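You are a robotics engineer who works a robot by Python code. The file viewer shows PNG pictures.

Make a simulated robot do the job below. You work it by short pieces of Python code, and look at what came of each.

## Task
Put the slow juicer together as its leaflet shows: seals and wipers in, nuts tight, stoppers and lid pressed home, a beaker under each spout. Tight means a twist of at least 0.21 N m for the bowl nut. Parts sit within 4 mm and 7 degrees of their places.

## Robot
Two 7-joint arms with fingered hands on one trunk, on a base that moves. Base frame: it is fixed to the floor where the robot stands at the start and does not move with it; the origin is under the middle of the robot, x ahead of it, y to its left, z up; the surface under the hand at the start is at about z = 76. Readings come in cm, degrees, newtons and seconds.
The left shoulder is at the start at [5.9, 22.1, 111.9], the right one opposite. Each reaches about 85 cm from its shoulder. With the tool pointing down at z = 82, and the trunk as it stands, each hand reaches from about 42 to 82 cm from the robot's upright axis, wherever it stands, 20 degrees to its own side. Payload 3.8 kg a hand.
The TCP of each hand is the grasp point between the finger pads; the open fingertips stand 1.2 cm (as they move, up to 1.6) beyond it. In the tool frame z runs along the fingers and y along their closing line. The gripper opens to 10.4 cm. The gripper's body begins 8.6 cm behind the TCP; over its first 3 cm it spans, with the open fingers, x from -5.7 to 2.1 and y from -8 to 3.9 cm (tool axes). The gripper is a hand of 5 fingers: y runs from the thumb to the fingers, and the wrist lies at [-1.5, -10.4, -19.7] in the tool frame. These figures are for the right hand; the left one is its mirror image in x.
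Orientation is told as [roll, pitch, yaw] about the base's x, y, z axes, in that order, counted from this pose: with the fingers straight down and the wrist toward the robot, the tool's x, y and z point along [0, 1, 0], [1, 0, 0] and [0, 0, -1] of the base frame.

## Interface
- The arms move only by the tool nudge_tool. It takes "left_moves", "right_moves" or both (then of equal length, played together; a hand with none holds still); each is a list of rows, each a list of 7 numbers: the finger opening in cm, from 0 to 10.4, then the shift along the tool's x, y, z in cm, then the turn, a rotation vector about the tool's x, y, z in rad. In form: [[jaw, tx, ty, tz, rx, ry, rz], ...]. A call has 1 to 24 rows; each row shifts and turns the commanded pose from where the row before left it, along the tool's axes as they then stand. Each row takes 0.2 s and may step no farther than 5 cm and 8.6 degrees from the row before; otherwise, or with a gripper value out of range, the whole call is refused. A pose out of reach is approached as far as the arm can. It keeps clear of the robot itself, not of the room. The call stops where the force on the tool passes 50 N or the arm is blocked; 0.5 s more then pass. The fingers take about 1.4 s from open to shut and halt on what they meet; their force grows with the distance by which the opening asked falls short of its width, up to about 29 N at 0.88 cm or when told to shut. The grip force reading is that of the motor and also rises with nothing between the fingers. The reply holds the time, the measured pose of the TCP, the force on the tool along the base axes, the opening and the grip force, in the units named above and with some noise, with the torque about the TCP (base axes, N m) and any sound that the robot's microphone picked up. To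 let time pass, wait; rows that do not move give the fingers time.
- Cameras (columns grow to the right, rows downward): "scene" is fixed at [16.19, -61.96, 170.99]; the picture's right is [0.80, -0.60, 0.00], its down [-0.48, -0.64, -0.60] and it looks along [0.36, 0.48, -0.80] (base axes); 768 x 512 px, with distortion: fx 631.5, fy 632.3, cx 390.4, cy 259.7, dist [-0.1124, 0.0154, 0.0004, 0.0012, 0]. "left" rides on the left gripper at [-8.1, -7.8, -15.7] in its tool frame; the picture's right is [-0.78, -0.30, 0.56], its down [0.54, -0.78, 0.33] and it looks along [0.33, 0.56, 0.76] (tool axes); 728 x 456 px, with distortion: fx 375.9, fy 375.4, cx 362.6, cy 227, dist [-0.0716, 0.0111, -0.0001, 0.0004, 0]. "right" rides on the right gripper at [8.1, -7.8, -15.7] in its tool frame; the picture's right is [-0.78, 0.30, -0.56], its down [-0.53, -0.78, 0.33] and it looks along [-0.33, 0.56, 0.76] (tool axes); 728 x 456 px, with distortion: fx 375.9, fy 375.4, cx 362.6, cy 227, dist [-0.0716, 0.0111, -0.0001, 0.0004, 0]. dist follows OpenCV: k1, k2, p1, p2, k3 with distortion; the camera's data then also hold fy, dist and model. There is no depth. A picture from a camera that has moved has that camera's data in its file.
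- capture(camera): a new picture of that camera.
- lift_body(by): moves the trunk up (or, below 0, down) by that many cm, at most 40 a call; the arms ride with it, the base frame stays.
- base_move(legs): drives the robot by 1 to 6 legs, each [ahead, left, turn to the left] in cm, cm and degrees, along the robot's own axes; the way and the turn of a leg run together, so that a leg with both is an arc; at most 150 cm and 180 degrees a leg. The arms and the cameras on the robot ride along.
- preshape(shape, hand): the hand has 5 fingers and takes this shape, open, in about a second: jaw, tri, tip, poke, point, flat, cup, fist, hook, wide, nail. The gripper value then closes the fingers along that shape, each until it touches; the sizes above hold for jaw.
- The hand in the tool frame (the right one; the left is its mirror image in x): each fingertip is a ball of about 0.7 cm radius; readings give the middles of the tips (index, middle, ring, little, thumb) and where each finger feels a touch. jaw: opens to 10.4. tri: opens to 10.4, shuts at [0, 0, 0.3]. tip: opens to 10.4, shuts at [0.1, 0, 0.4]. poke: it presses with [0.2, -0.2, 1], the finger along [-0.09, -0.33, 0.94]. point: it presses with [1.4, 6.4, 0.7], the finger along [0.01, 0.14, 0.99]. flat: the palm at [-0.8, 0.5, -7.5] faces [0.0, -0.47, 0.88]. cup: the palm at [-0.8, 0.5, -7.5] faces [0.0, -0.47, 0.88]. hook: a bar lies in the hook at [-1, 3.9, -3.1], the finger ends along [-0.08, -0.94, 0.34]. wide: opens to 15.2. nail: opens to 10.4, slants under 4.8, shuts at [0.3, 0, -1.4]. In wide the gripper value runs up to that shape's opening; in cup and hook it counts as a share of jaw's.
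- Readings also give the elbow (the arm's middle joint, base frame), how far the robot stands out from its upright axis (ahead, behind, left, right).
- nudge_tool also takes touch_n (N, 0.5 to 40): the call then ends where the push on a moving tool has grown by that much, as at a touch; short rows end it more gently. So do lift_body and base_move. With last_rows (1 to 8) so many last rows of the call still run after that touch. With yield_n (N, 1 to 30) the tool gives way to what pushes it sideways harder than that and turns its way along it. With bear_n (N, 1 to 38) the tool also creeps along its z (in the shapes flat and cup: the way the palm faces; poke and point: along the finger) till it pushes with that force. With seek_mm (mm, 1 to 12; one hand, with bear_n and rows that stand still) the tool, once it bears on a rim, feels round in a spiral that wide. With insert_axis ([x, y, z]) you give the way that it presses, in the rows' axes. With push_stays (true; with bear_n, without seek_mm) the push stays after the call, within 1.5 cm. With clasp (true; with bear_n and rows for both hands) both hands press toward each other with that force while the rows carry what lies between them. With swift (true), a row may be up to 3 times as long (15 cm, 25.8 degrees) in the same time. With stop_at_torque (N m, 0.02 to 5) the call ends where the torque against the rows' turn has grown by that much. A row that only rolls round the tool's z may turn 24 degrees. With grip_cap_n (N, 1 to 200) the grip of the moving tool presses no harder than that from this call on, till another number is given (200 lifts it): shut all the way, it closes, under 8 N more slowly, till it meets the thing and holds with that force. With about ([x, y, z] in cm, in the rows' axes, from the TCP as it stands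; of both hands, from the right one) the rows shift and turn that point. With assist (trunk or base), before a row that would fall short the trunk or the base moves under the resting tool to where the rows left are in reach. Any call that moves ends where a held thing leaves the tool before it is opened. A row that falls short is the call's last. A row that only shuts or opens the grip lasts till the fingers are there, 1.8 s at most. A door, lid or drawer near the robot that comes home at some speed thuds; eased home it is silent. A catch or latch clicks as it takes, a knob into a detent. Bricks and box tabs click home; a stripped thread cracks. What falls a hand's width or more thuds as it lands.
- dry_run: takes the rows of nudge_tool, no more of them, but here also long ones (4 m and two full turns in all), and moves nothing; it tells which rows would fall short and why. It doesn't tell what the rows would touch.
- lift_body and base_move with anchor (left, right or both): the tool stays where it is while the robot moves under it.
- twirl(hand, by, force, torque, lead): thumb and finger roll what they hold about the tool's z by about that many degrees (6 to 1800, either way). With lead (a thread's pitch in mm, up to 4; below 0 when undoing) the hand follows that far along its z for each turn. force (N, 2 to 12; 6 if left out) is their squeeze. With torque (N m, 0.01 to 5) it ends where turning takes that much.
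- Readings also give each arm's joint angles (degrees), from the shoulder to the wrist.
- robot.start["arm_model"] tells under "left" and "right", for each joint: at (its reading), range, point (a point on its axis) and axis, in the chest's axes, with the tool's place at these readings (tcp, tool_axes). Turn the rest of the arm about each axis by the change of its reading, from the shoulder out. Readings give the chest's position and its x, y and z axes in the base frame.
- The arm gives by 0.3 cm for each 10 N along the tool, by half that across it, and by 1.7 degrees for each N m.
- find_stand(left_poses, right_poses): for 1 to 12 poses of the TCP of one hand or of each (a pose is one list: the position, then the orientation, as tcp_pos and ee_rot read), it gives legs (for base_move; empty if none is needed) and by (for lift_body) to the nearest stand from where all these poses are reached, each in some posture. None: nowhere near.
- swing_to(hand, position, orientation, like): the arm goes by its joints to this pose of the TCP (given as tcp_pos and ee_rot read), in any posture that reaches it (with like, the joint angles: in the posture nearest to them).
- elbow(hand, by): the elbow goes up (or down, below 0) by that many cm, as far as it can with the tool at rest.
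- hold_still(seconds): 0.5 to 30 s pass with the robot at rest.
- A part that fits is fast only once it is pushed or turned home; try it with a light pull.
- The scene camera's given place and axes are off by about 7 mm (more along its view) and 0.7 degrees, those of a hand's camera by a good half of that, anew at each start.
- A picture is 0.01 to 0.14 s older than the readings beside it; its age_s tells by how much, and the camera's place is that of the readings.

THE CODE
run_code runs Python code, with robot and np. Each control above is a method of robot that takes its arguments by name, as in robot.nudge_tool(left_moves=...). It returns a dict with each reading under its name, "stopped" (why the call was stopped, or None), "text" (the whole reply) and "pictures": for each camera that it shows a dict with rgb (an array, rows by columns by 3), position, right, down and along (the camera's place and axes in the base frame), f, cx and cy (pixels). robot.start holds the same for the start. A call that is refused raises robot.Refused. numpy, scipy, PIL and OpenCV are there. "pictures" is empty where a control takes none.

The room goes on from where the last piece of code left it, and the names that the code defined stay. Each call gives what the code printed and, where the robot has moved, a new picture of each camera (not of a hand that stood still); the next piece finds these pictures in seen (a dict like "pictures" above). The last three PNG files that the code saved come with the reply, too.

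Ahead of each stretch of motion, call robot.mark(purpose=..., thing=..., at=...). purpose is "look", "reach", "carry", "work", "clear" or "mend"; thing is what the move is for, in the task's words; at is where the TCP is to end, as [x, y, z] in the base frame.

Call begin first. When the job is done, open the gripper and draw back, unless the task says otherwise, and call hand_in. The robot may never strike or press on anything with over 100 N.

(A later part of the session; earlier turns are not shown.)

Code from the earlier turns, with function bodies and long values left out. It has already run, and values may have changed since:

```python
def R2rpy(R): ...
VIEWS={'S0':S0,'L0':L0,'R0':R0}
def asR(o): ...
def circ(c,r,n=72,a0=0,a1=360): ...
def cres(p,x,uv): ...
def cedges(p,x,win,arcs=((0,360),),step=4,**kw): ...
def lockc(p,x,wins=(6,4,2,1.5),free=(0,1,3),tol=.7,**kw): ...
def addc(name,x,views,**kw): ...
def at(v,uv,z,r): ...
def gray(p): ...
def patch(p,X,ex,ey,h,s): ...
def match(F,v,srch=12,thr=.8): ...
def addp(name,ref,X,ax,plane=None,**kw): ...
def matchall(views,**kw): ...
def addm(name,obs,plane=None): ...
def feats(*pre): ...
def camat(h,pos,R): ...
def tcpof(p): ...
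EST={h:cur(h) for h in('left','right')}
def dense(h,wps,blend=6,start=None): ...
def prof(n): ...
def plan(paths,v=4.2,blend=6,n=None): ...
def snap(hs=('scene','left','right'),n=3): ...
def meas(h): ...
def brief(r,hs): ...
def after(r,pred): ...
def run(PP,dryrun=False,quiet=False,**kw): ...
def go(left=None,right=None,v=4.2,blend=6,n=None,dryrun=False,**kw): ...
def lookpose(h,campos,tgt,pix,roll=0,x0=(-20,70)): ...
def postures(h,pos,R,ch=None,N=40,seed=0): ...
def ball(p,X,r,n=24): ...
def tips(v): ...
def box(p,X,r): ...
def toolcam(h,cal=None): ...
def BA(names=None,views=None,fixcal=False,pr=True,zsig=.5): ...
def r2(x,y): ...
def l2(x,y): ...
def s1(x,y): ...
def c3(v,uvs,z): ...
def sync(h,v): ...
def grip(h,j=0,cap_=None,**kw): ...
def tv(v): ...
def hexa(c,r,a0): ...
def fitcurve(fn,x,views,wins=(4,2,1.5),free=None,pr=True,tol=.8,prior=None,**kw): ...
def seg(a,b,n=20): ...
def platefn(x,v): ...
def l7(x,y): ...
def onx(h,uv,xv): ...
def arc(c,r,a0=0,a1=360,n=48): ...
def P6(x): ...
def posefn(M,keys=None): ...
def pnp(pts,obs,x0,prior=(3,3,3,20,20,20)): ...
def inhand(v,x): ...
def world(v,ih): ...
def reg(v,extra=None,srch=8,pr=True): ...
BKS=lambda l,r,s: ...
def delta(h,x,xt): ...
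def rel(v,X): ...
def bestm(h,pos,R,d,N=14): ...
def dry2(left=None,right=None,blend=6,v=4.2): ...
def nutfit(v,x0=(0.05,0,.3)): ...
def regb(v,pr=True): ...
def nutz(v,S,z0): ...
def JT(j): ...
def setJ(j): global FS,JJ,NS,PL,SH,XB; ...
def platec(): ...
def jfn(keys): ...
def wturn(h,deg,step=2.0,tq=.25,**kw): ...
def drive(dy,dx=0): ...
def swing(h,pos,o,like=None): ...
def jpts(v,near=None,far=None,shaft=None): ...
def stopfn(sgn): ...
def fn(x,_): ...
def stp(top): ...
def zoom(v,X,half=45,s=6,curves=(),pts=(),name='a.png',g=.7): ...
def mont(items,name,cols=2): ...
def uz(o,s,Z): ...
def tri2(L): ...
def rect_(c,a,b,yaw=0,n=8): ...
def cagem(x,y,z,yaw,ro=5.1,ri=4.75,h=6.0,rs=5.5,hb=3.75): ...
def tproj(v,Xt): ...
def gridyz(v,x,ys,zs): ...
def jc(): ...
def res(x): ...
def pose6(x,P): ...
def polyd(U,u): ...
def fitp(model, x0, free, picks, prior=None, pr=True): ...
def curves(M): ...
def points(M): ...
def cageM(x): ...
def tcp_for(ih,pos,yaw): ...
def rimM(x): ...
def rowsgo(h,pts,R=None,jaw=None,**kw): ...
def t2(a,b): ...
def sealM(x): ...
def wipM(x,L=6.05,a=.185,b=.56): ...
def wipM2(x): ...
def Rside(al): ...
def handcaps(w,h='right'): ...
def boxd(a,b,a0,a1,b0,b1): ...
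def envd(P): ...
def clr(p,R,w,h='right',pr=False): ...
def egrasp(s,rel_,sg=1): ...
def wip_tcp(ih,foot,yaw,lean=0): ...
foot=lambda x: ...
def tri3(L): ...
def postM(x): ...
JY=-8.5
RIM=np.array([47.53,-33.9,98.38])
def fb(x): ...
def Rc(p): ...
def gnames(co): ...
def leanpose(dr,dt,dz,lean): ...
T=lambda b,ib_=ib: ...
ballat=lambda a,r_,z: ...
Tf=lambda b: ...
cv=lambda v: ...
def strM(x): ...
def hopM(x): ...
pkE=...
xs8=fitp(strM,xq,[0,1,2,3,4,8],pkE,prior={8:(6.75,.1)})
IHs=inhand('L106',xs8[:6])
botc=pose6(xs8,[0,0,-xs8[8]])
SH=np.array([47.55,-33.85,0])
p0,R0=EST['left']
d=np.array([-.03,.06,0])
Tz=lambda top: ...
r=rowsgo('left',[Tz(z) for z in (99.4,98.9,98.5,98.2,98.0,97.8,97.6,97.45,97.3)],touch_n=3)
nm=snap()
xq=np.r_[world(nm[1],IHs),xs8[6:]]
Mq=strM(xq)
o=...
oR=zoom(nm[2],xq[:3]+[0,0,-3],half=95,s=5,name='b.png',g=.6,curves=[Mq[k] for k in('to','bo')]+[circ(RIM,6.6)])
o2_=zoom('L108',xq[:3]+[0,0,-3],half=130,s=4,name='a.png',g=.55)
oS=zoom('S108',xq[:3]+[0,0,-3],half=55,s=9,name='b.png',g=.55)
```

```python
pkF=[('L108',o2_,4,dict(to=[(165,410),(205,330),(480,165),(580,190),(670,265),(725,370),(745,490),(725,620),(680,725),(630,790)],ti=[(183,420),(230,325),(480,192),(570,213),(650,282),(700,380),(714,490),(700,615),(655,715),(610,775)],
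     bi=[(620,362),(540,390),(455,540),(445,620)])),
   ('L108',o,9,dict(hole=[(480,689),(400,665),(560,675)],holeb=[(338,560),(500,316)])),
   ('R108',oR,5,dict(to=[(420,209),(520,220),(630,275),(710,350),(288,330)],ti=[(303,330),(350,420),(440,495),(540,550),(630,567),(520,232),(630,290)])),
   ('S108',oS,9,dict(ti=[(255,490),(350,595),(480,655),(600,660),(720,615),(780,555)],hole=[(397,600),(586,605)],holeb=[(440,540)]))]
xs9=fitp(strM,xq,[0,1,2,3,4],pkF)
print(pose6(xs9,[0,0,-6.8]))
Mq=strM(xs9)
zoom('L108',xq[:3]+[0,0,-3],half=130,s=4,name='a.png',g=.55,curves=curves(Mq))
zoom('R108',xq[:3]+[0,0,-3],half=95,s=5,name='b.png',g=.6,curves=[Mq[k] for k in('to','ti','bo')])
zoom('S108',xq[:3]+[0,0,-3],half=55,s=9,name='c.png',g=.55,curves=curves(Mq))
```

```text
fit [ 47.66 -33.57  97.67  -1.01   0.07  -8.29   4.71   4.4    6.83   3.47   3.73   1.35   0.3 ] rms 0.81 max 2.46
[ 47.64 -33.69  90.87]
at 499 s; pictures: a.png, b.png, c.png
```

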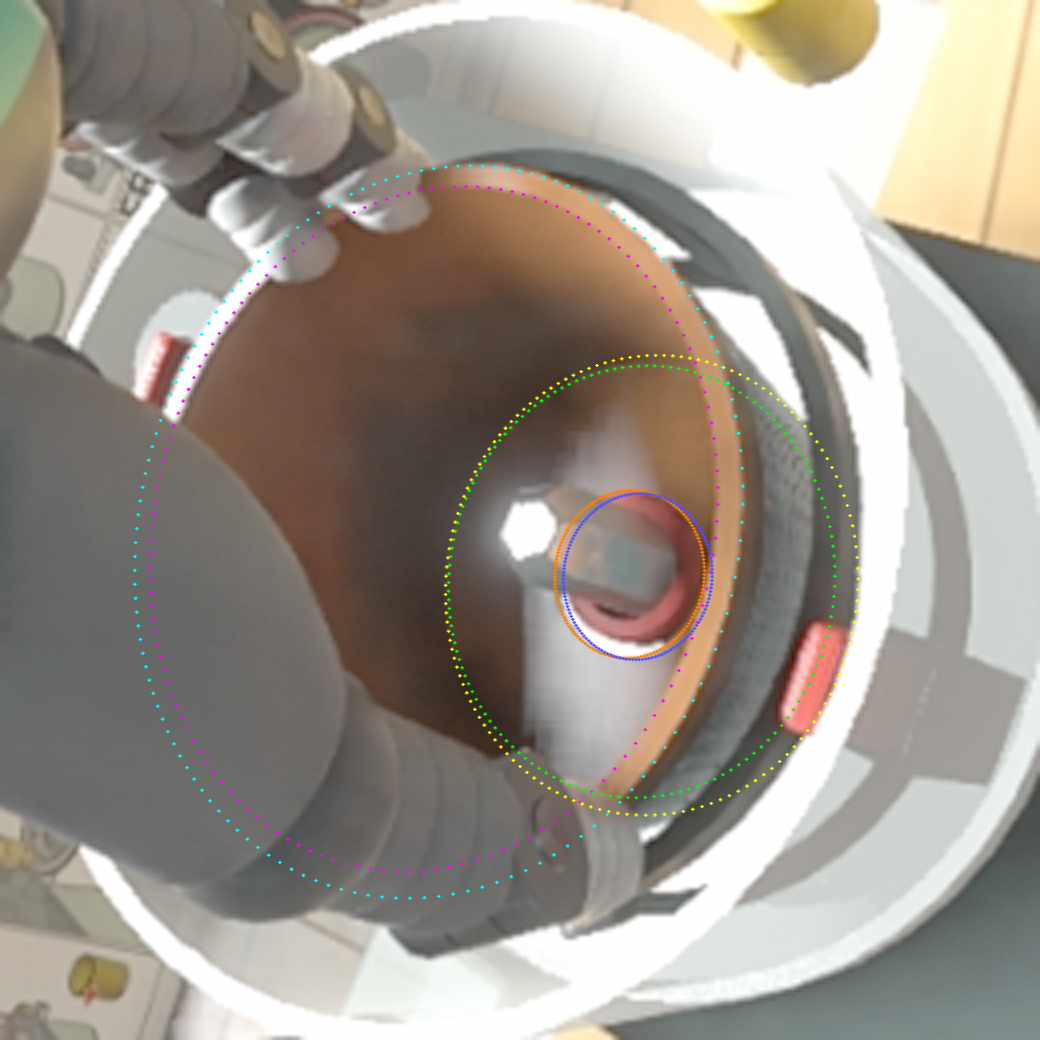

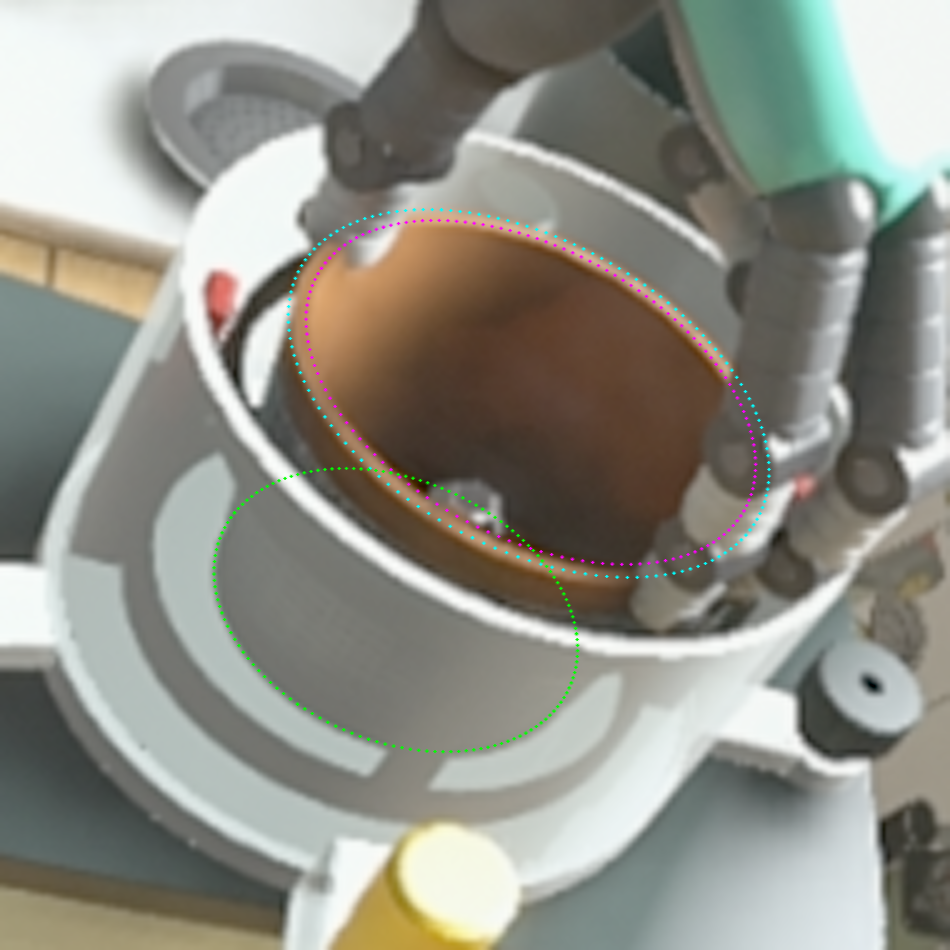

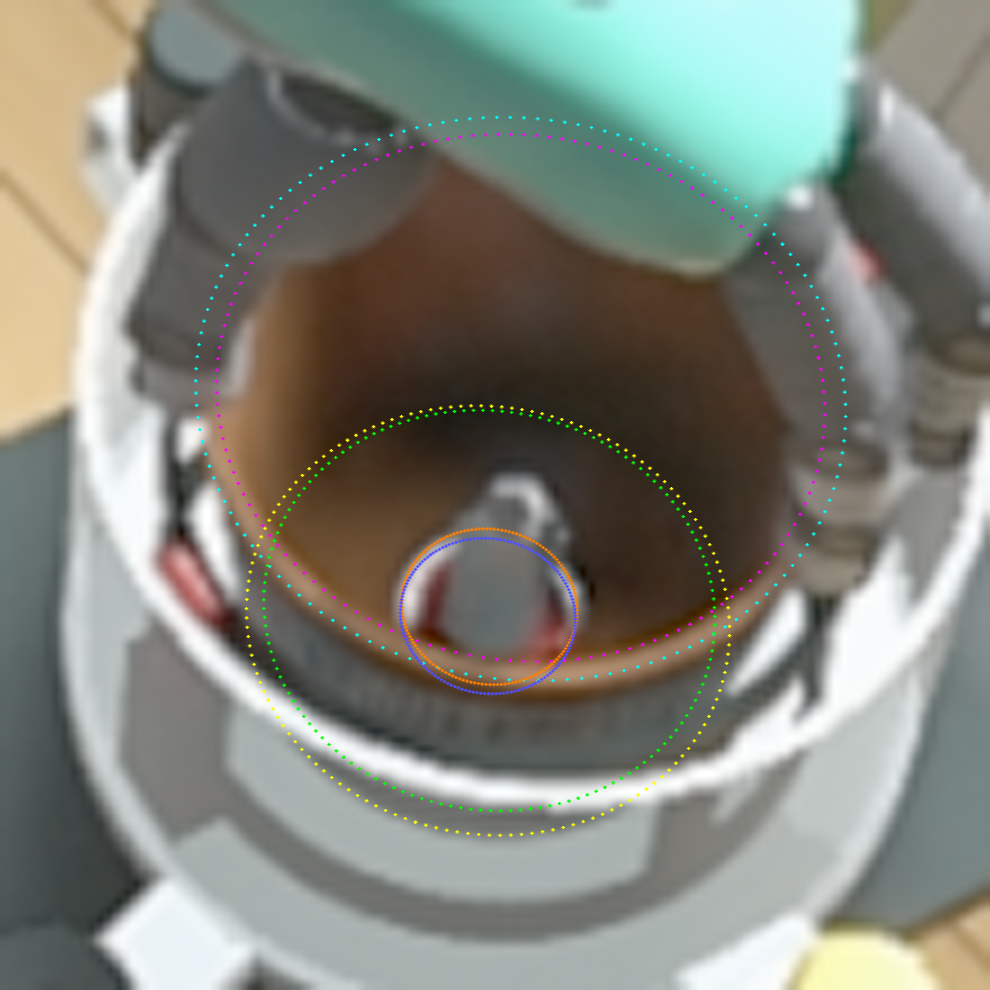

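```python
p0,R0=EST['left']
robot.mark(purpose='clear',thing='strainer',at=(p0+[0,0,4]).round(1).tolist())
r=rowsgo('left',[(p0+[0,0,.05],R0,9.2),(p0+[0,0,.15],R0,9.2),(p0+[0,0,.8],R0,9.2),(p0+[0,0,2.2],R0,9.2),(p0+[0,.3,4],R0,9.2)])
nm=snap()
for v in nm[1:]: reg(v)
Mq=strM(xs9)
o=zoom(nm[1],xs9[:3]+[0,0,-3],half=110,s=4.8,name='a.png',g=.55,curves=curves(Mq)); 
oR=zoom(nm[2],xs9[:3]+[0,0,-2],half=85,s=6,name='b.png',g=.6,curves=[Mq[k] for k in('to','ti')])
oS=zoom(nm[0],xs9[:3]+[0,0,-3],half=55,s=9,name='c.png',g=.55,curves=curves(Mq)); print(o,oR,oS)
```

```text
left tcp [47.4, -33.37, 101.75] [0.3, -0.2, -49.8] F [0.7, -0.4, -0.2] T [0.01, 0.05, 0.01] open 9.23 grip 0.1 q [108.6, -6.9, -87.6, 73.4, 78.3, -62.6, 35.4] est [ 47.31 -33.55 101.82] [  0.32  -0.22 -49.73]
  > left joints allow a turn about the tool's z of: [60.0, -50.0]
  > stops so far: 1
views ['S109', 'L109', 'R109']
L109 n 10 med 0.08 [ 0.07 -0.03 -0.01  0.04  0.06 -0.04]
R109 n 31 med 0.15 [-0.01 -0.05  0.03 -0.02  0.02  0.05]
(311, 204) (106, 132) (393, 296)
at 501 s; pictures: scene, left, a.png, b.png, c.png
```

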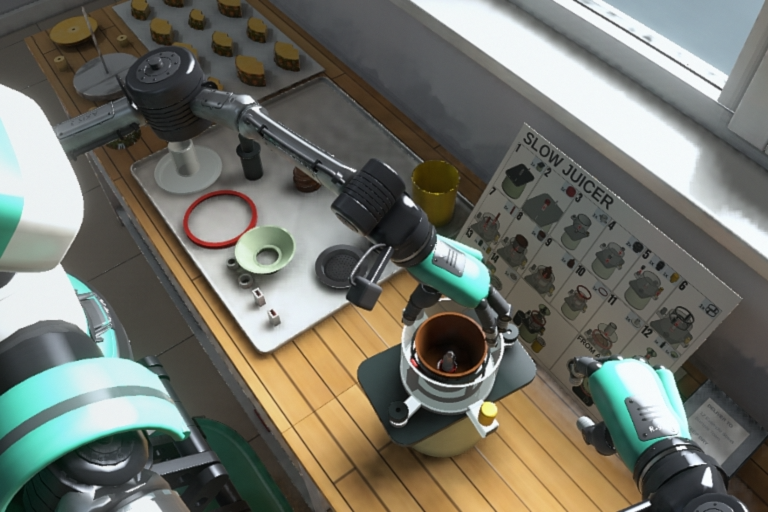

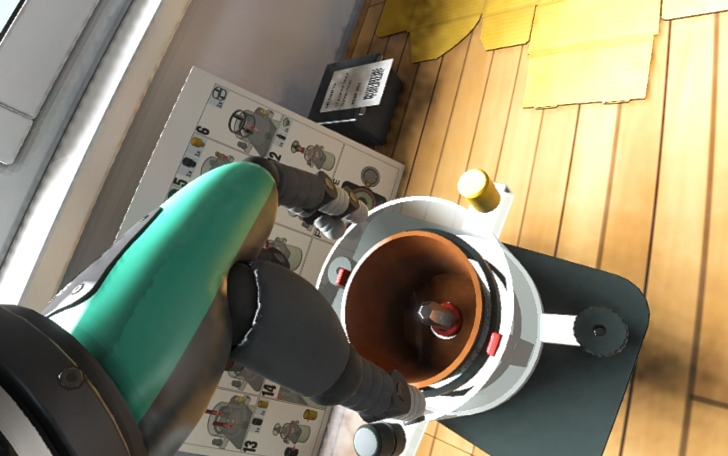

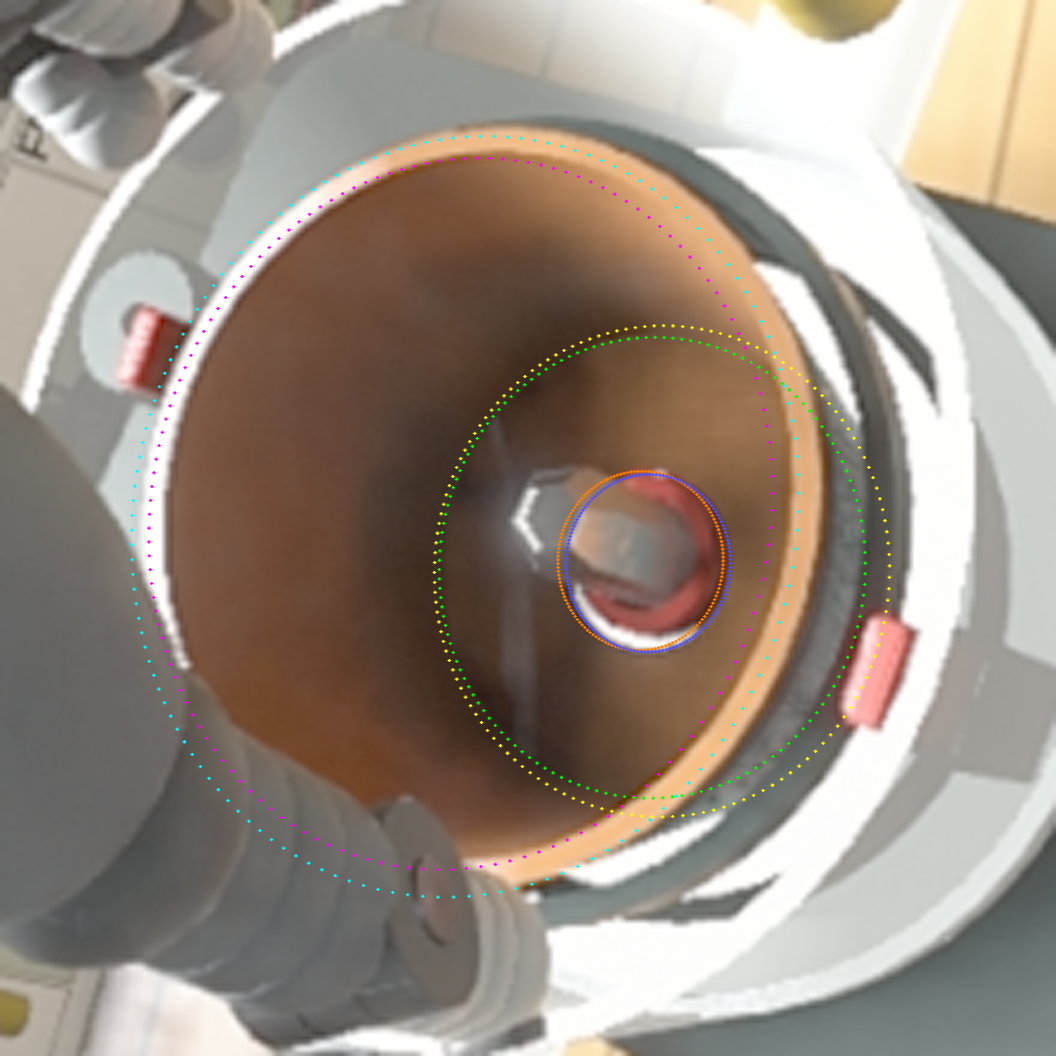

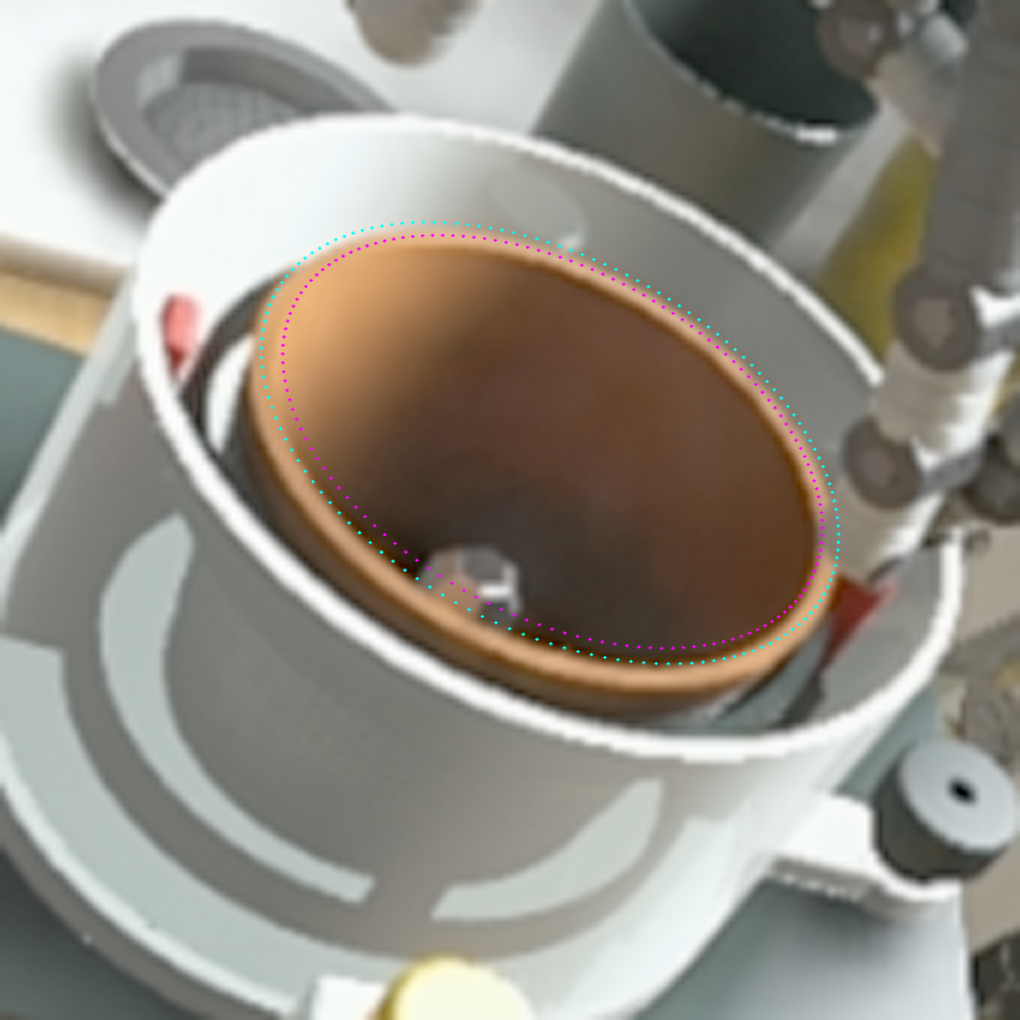

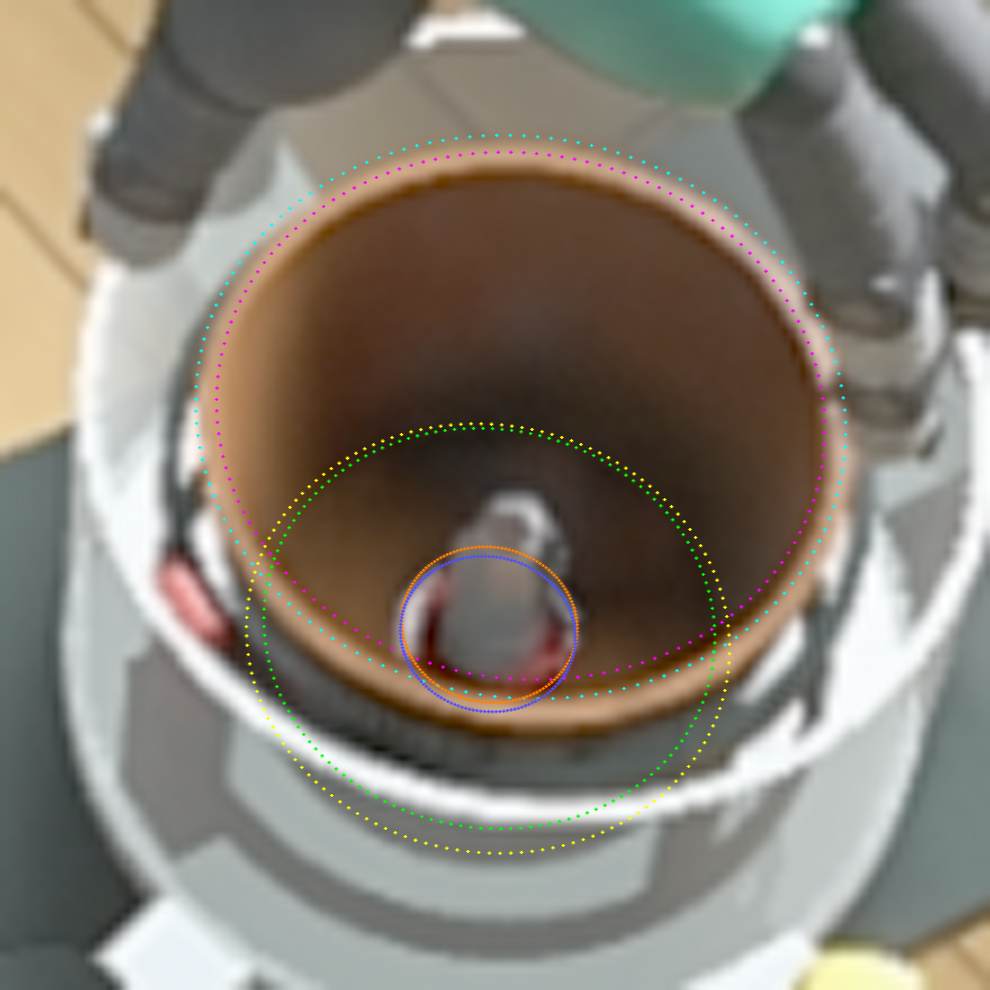

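```python
pkG=[('L109',o,4.8,dict(to=[(143,520),(165,380),(230,265),(330,180),(500,125),(620,145),(720,215),(795,340),(822,480),(795,640),(720,770),(610,855),(520,885)],ti=[(166,520),(185,390),(250,280),(340,203),(495,153),(605,175),(700,245),(765,355),(790,480),(765,630),(695,750),(595,828),(490,858)],
     hole=[(645,650),(725,560)],holeb=[(574,590),(655,469)])),
   ('R109',oR,6,dict(to=[(248,380),(285,280),(420,226),(560,245),(700,325),(800,440),(832,560)],ti=[(275,380),(330,490),(430,585),(550,650),(670,668),(780,630),(815,550),(780,440),(690,340),(560,265),(430,246)])),
   ('S109',oS,9,dict(to=[(197,400),(260,245),(380,165),(510,142),(650,170),(780,265),(850,450)],ti=[(225,400),(280,260),(390,188),(510,168),(640,195),(760,280),(825,450),(780,590),(670,675),(540,700),(390,660),(270,550)],hole=[(395,625)]))]
xs10=fitp(strM,xs9,[0,1,2,3,4],pkG)
print(pose6(xs10,[0,0,-6.8]))
xs11=fitp(strM,xs9,[0,1,2,3,4,6,7],pkG)
def augM(x):
    z=lambda k:np.array([0,0,k])
    M=dict(kt=circ(z(0),x[6]),kb=circ(z(-x[7]),x[6]),sh=circ(z(-x[8]),x[9]),bo=circ(z(-x[10]),x[11]))
    return {k:pose6(x,m) for k,m in M.items()}
AU=np.array([57.6,19.95,83.8])
xa=np.r_[AU,0,0,0,.8,1.8,2.6,2.5,7.4,3.0]
oa=zoom('L104',AU-[0,0,2],half=60,s=8,name='a.png',g=.6,curves=curves(augM(xa)))
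ob=zoom('R43',AU-[0,0,2],half=55,s=8,name='b.png',g=.6,curves=curves(augM(xa)))
oc=zoom('R68',AU-[0,0,3],half=35,s=12,name='c.png',g=.6,curves=curves(augM(xa))); print(oa,ob,oc)
```

```text
fit [ 47.53 -33.72  97.56  -0.08  -0.84  -8.29   4.71   4.4    6.83   3.47   3.73   1.35   0.3 ] rms 0.8 max 2.1
[ 47.63 -33.74  90.76]
fit [ 47.58 -33.72  97.5   -0.03  -0.16  -8.29   4.79   4.41   6.83   3.47   3.73   1.35   0.3 ] rms 0.62 max 1.88
(230, 347) (10, 176) (152, 283)
at 501 s; pictures: a.png, b.png, c.png
```

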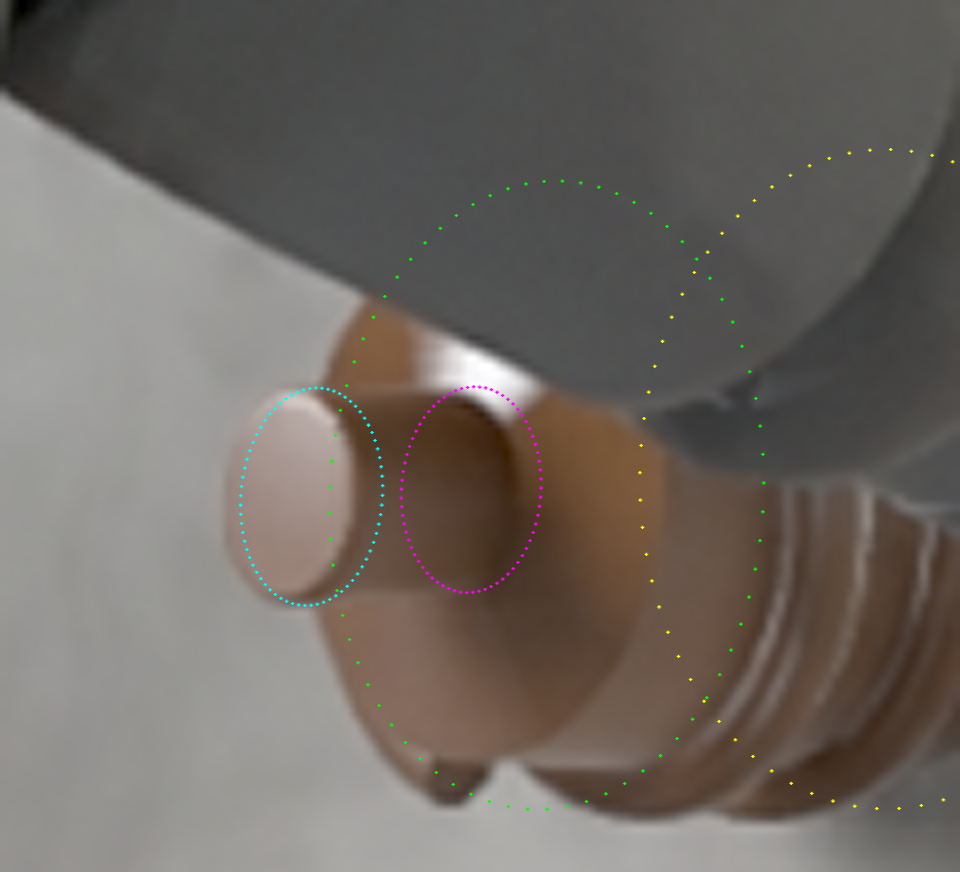

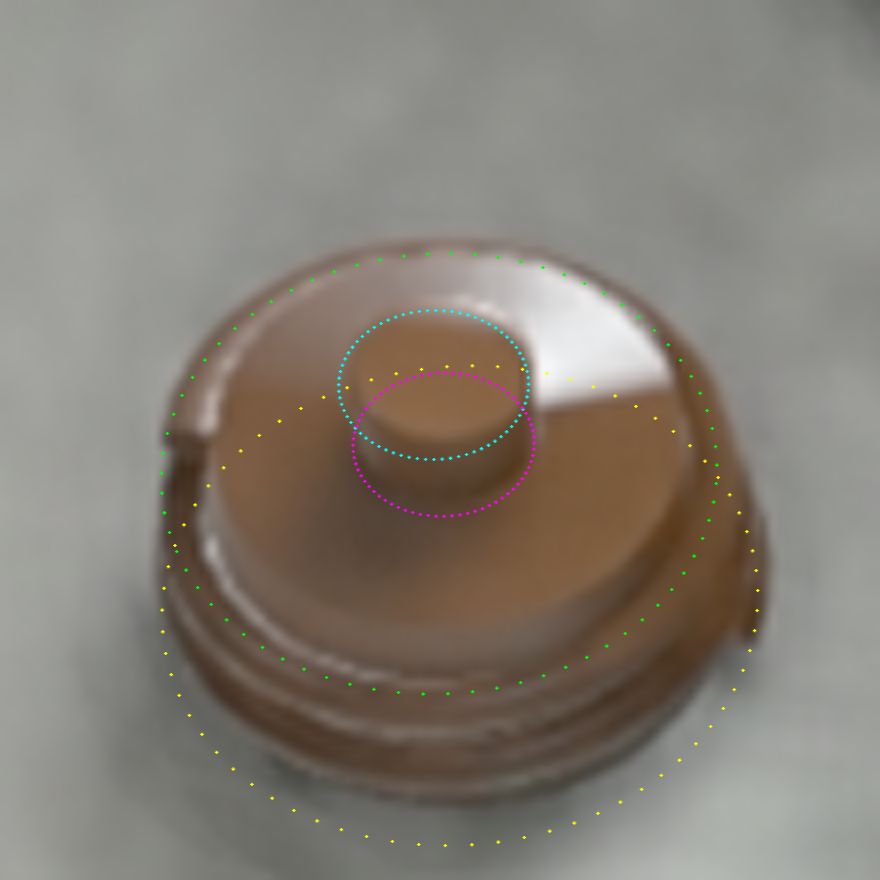

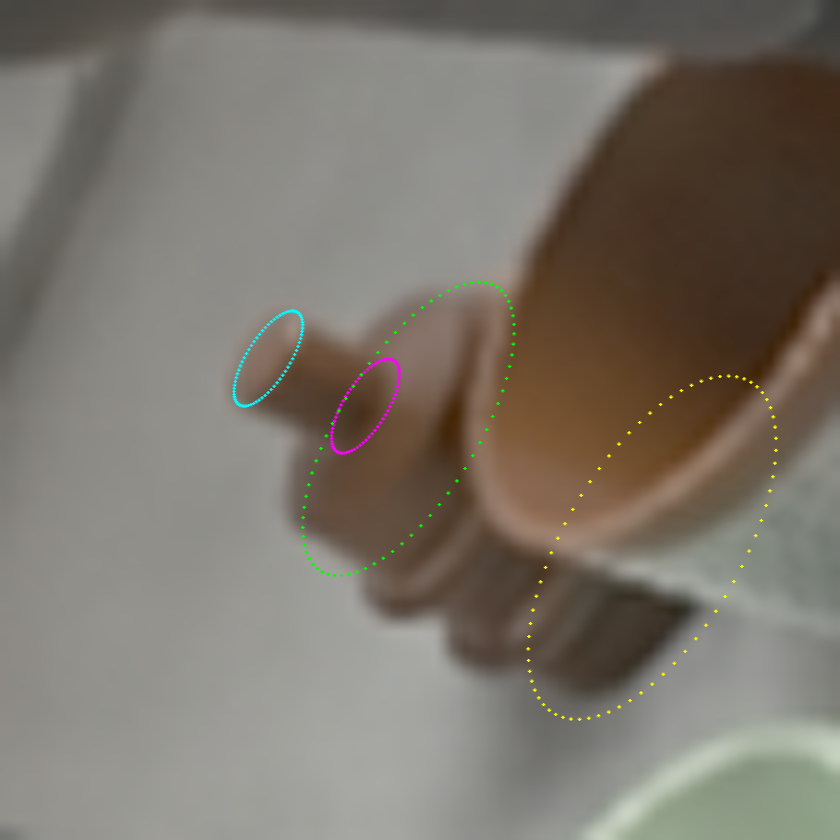

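```python
pkH=[('L104',oa,8,dict(kt=[(222,500),(245,420),(300,388),(255,590)],kb=[(518,480),(500,420),(500,555)])),
     ('R43',ob,8,dict(kt=[(350,370),(440,298),(535,370)],kb=[(440,503),(380,485),(505,480)]))]
xa=fitp(augM,xa,[0,1,2,6,7],pkH,prior={6:(.78,.05),7:(1.8,.2)})
AU=xa[:3].copy(); Rg=asR(-20)
p0,R0=EST['left']
Tg=AU+[0,0,-.55]
robot.mark(purpose='reach',thing='auger',at=Tg.round(1).tolist())
wp=[(p0+[.5,4,2.5],-46,7),(np.array([54.5,0,100]),-30,4),(Tg+[0,0,10],-20,3.6),(Tg+[0,0,3.0],-20,3.6)]
dry2(left=wp,blend=5)
r=go(left=wp,blend=5)
nm=snap(('scene','left'))
o=zoom(nm[1],AU-[0,0,2],half=80,s=6,name='a.png',g=.6,curves=curves(augM(xa))); print(o,r['left_fingertips'])
```

```text
fit [57.67 19.95 83.96  0.    0.    0.    0.78  1.77  2.6   2.5   7.4   3.  ] rms 0.39 max 0.99
17 ['every row is in reach']
left tcp [57.85, 19.88, 86.41] [-0.3, 0.3, -20.5] F [1.0, -0.2, -0.1] T [-0.04, 0.01, 0.0] open 3.44 grip 0.1 q [90.6, 66.1, -93.0, 96.9, 76.7, -44.2, 15.1] est [57.75 19.93 86.4 ] [ -0.09   0.1  -20.16]
  > left joints allow a turn about the tool's z of: [110.0, -170.0]
  > stops so far: 1
views ['S110', 'L110']
(329, 233) [[-0.89, 2.59, 0.42], [0.85, 2.6, 0.4], [2.46, -0.71, -5.62], [3.63, -0.81, -6.19], [0.12, -2.62, 0.22]]
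at 505 s; pictures: scene, left, a.png
```

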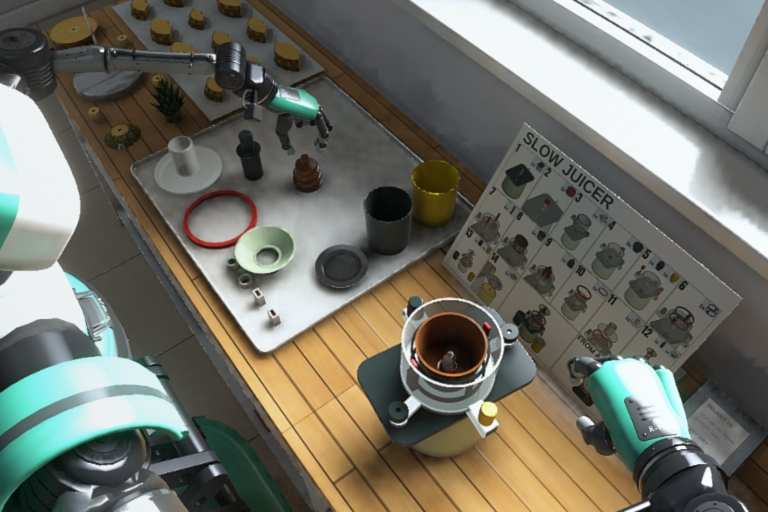

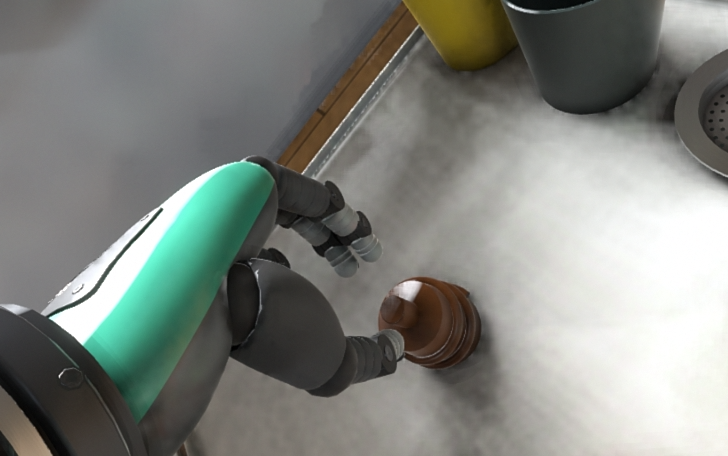

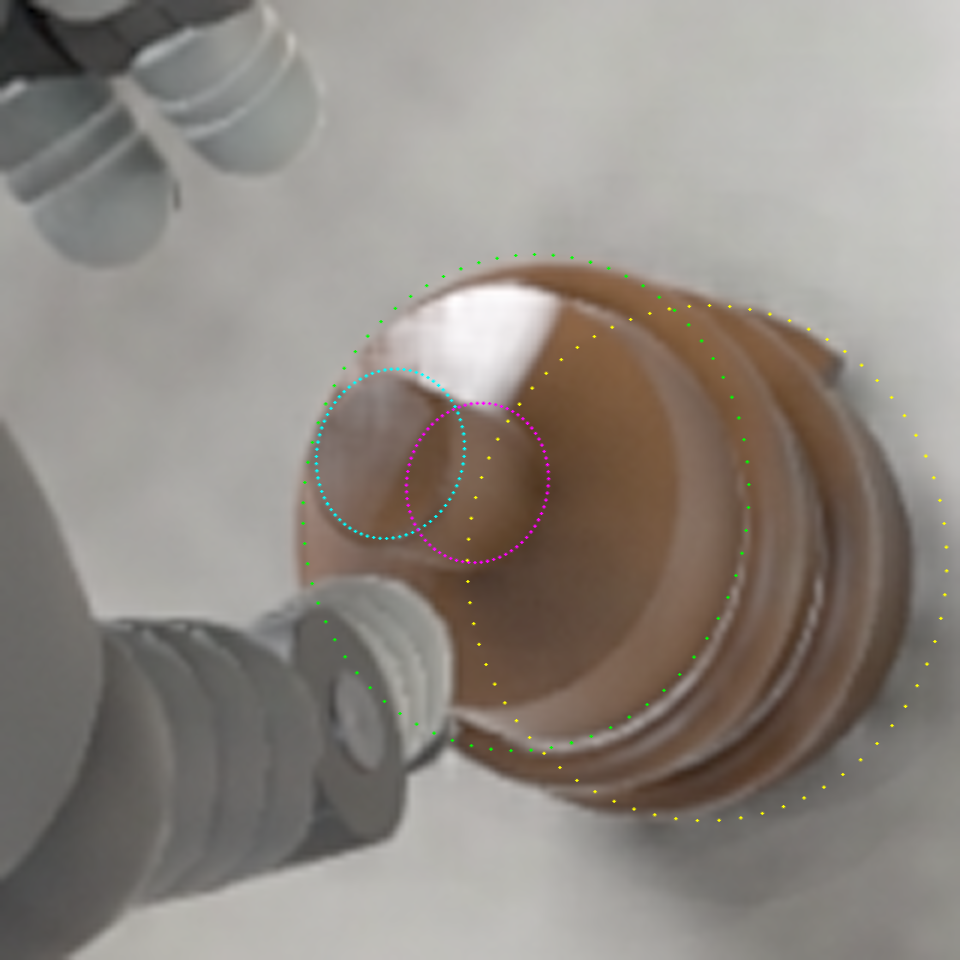

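```python
AU2=rel('L110',AU+[0,.06,0]); Tg=AU2-Rg@np.array([.05,.13,0])+[0,0,-.68]; print(Tg)
r=rowsgo('left',[(Tg+[0,0,z],-20,j) for z,j in ((2.2,3.6),(1.2,3.2),(.4,2.8),(0,2.8))],touch_n=4)
if not r['stopped']:
    r=grip('left',0,16)
    p0,R0=EST['left']
    robot.mark(purpose='carry',thing='auger',at=[47.55,-33.85,98])
    r=rowsgo('left',[p0+[0,0,z] for z in (.2,.7,1.5,2.2)]); print(r['left_fingertips'])
    nm=snap(('scene','left'))
    p_,R_=tcpof(VIEWS[nm[1]]); xq=np.r_[p_+R_@np.array([.05,.13,-.68]),0,0,0,xa[6:]]; xq[11]=2.4
    o=zoom(nm[1],xq[:3]-[0,0,2.5],half=80,s=6,name='a.png',g=.6,curves=curves(augM(xq))); print(o)
    oS=zoom(nm[0],xq[:3]-[0,0,2.5],half=30,s=14,name='b.png',g=.6,curves=curves(augM(xq))); print(oS)
```

```text
[57.31 20.07 83.31]
left tcp [57.5, 20.08, 83.4] [-0.2, 0.2, -20.0] F [0.3, 0.6, -0.8] T [0.01, -0.03, 0.01] open 2.91 grip 0.1 q [90.8, 65.9, -97.5, 96.7, 74.3, -40.0, 17.6] est [57.37 20.06 83.34] [ -0.05   0.07 -20.  ]
  > left joints allow a turn about the tool's z of: [100.0, -180.0]
  > stops so far: 1
left tcp [57.52, 19.98, 83.29] [-0.2, 0.2, -20.0] F [-0.1, -0.5, 0.8] T [0.0, -0.05, -0.01] open 0.76 grip 16.3 q [90.7, 65.9, -97.5, 96.7, 74.3, -39.9, 17.6] est [57.41 20.04 83.33] [ -0.09   0.12 -20.  ]
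  > left_mean force: [0.04, 0.16, 0.39]
  > left_touch: [[-0.42, 0.73, 0.41], [0.53, 0.79, 0.42], -, -, [0.08, -0.6, 0.35]]
  > right_mean force: [-0.03, 0.07, -0.06]
  > left joints allow a turn about the tool's z of: [100.0, -180.0]
  > stops so far: 1
[[-0.88, 0.96, 0.35], [0.94, 1.06, 0.4], [2.53, -0.73, -5.82], [3.63, -0.61, -6.5], [-0.1, -1.08, 0.32]]
left tcp [57.47, 20.08, 85.41] [-0.2, 0.2, -20.0] F [-1.4, 0.8, -1.2] T [0.02, 0.0, -0.02] open 0.61 grip 16.4 q [92.3, 66.8, -96.0, 97.9, 75.8, -42.7, 16.9] est [57.47 20.05 85.48] [ -0.11   0.13 -19.99]
  > left_touch: [[-0.53, 0.68, 0.39], [0.68, 0.84, 0.44], -, -, [0.06, -0.64, 0.29]]
  > left joints allow a turn about the tool's z of: [110.0, -180.0]
  > stops so far: 1
[[-0.89, 0.97, 0.36], [0.94, 1.06, 0.4], [2.54, -0.44, -6.65], [3.65, -0.48, -7.06], [-0.1, -1.08, 0.32]]
views ['S111', 'L111']
(304, 219)
(274, 126)
at 509 s; pictures: scene, left, a.png, b.png
```

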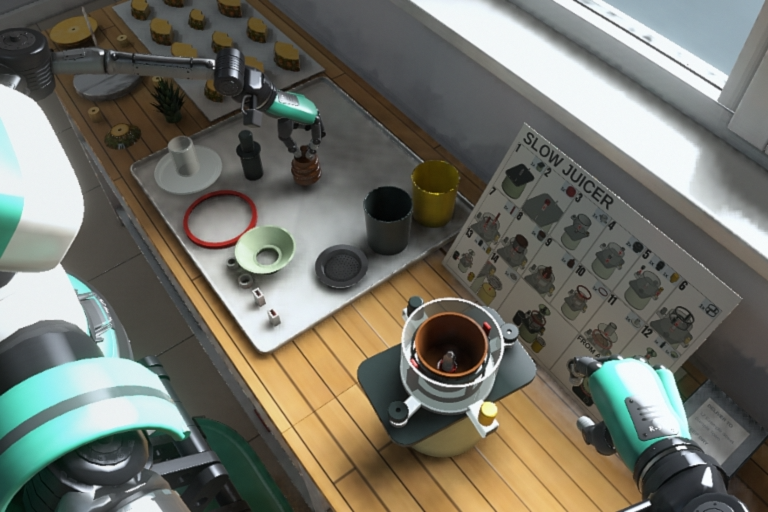

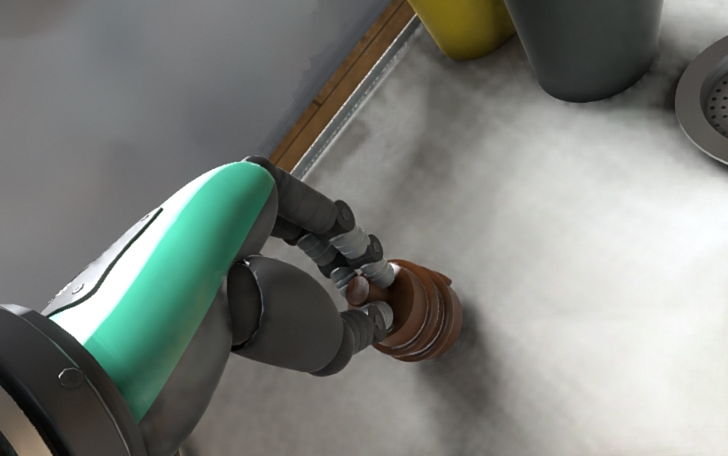

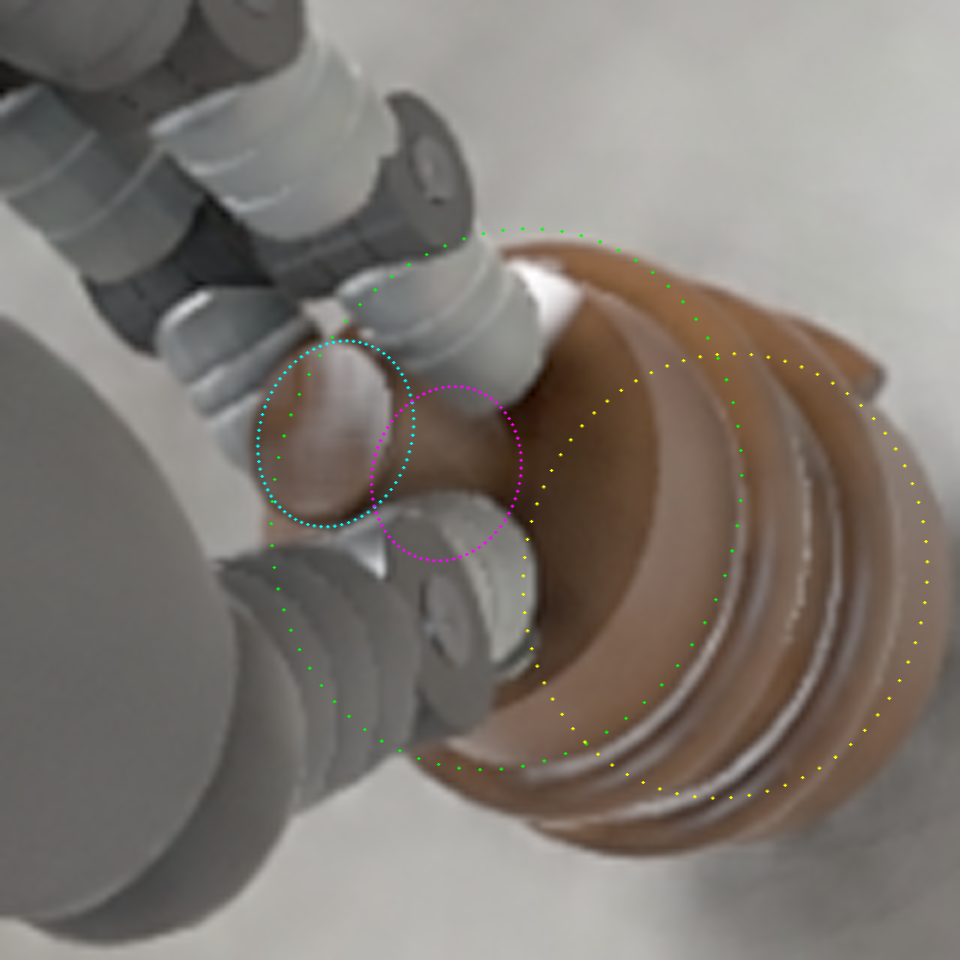

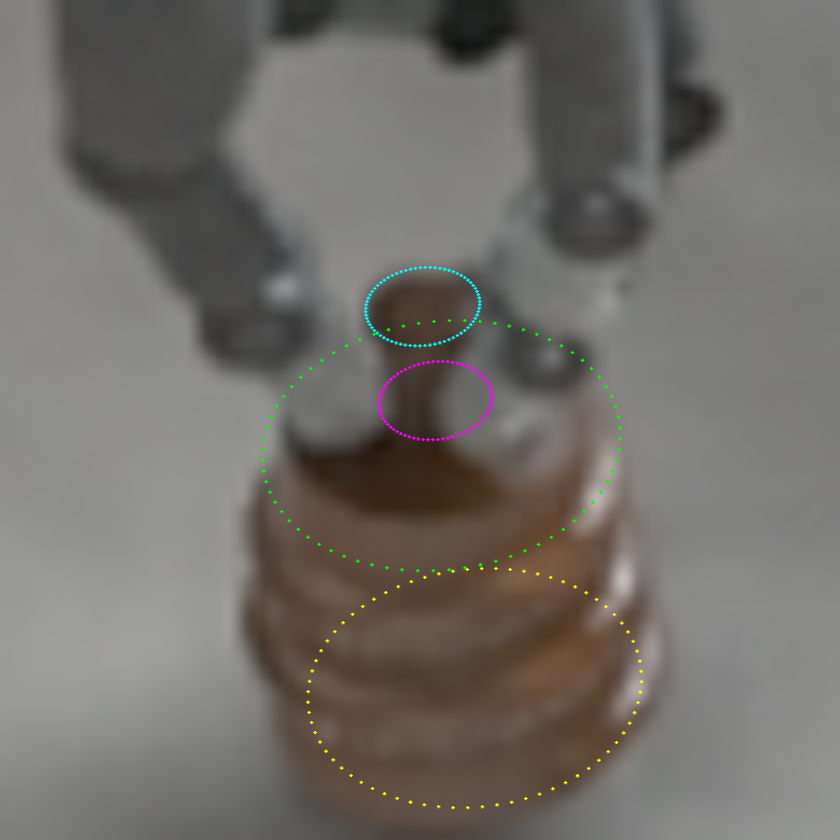

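```python
pkI=('L110',(329,233),6,dict(kt=[(316,460),(390,372),(380,545)],kb=[(542,480)],sh=[(680,490),(660,600),(600,680),(520,710),(650,360),(560,295),(500,283),(420,300)],bo=[(915,570),(900,470),(880,670),(830,735)]))
pkJ=[('L104',oa,8,dict(kt=[(222,500),(245,420),(300,388),(255,590)],kb=[(518,480),(500,420),(500,555)],sh=[(667,470),(650,580),(600,690),(500,757)])),
     ('R43',ob,8,dict(kt=[(350,370),(440,298),(535,370)],kb=[(440,503),(380,485),(505,480)],sh=[(215,460),(290,580),(440,625),(600,580),(688,460)]))]
xa2=fitp(augM,np.r_[xa[:8],2.4,2.1,7.5,2.6],[0,1,2,6,7,8,9,11],[pkI]+pkJ)
xa3=fitp(augM,xa2,[0,1,11],[pkI])
pkK=('L111',(304,219),6,dict(kt=[(252,440),(340,335),(320,527),(275,365)],sh=[(660,460),(645,560),(590,650),(520,705),(640,350),(585,290)],bo=[(948,580),(930,460),(920,700),(850,790),(760,838)]))
xa4=fitp(augM,np.r_[xq[:6],xa3[6:]],[0,1,2,3,4],[pkK],prior={2:(xq[2],.1)})
IHa=inhand('L111',xa4[:6]); print(IHa[0])
Tp,Rp=tcp_for(IHa,[47.55,-33.85,107.0],JY); print(Tp,R2rpy(Rp))
p0,R0=EST['left']
wp=[(p0+[-.3,-1,10],R0),(np.array([52,-10,106]),Rp),(Tp+[0,4,1.2],Rp),(Tp,Rp)]
dry2(left=wp,blend=5)
r=go(left=wp,blend=5,v=3.6)
nm=snap()
for v in nm[1:]: reg(v)
xq=np.r_[world(nm[1],IHa),xa3[6:]]; print(xq[:6])
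Mq=augM(xq)
o=zoom(nm[1],xq[:3]+[0,0,-2.5],half=80,s=6,name='a.png',g=.6,curves=curves(Mq)); print(o)
oR=zoom(nm[2],xq[:3]+[0,0,-5],half=65,s=8,name='b.png',g=.6,curves=curves(Mq)); print(oR)
```

```text
fit [57.69 19.98 83.91  0.    0.    0.    0.8   1.71  2.05  2.1   7.5   2.59] rms 0.77 max 1.95
fit [57.68 20.   83.91  0.    0.    0.    0.8   1.71  2.05  2.1   7.5   2.59] rms 0.79 max 1.6
fit [57.88 20.09 86.1   0.71  1.75  0.    0.8   1.71  2.05  2.1   7.5   2.59] rms 0.66 max 1.98
[ 0.09  0.17 -0.75]
[ 47.38 -33.86 106.25] [ -0.17  -1.78 -28.45]
18 ['every row is in reach']
left tcp [47.27, -33.93, 106.28] [0.1, -1.8, -28.5] F [-0.6, -0.2, -1.7] T [0.0, 0.0, 0.0] open 0.6 grip 15.5 q [115.5, -11.9, -87.1, 70.9, 73.5, -73.1, 58.9] est [ 47.35 -33.9  106.27] [ -0.1   -1.78 -28.46]
  > left_touch: [[-0.5, 0.47, 0.35], [0.69, 0.95, 0.43], -, -, [0.12, -0.53, 0.23]]
  > left joints allow a turn about the tool's z of: [80.0, -30.0]
  > stops so far: 1
views ['S112', 'L112', 'R112']
L112 n 16 med 0.13 [ 0.06  0.05 -0.03 -0.04  0.04  0.03]
R112 n 33 med 0.16 [-0.03 -0.06  0.03 -0.03  0.02  0.04]
[ 47.42 -34.03 107.03   0.16   0.05  -8.5 ]
(303, 220)
(154, 109)
at 514 s; pictures: scene, left, a.png, b.png
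```

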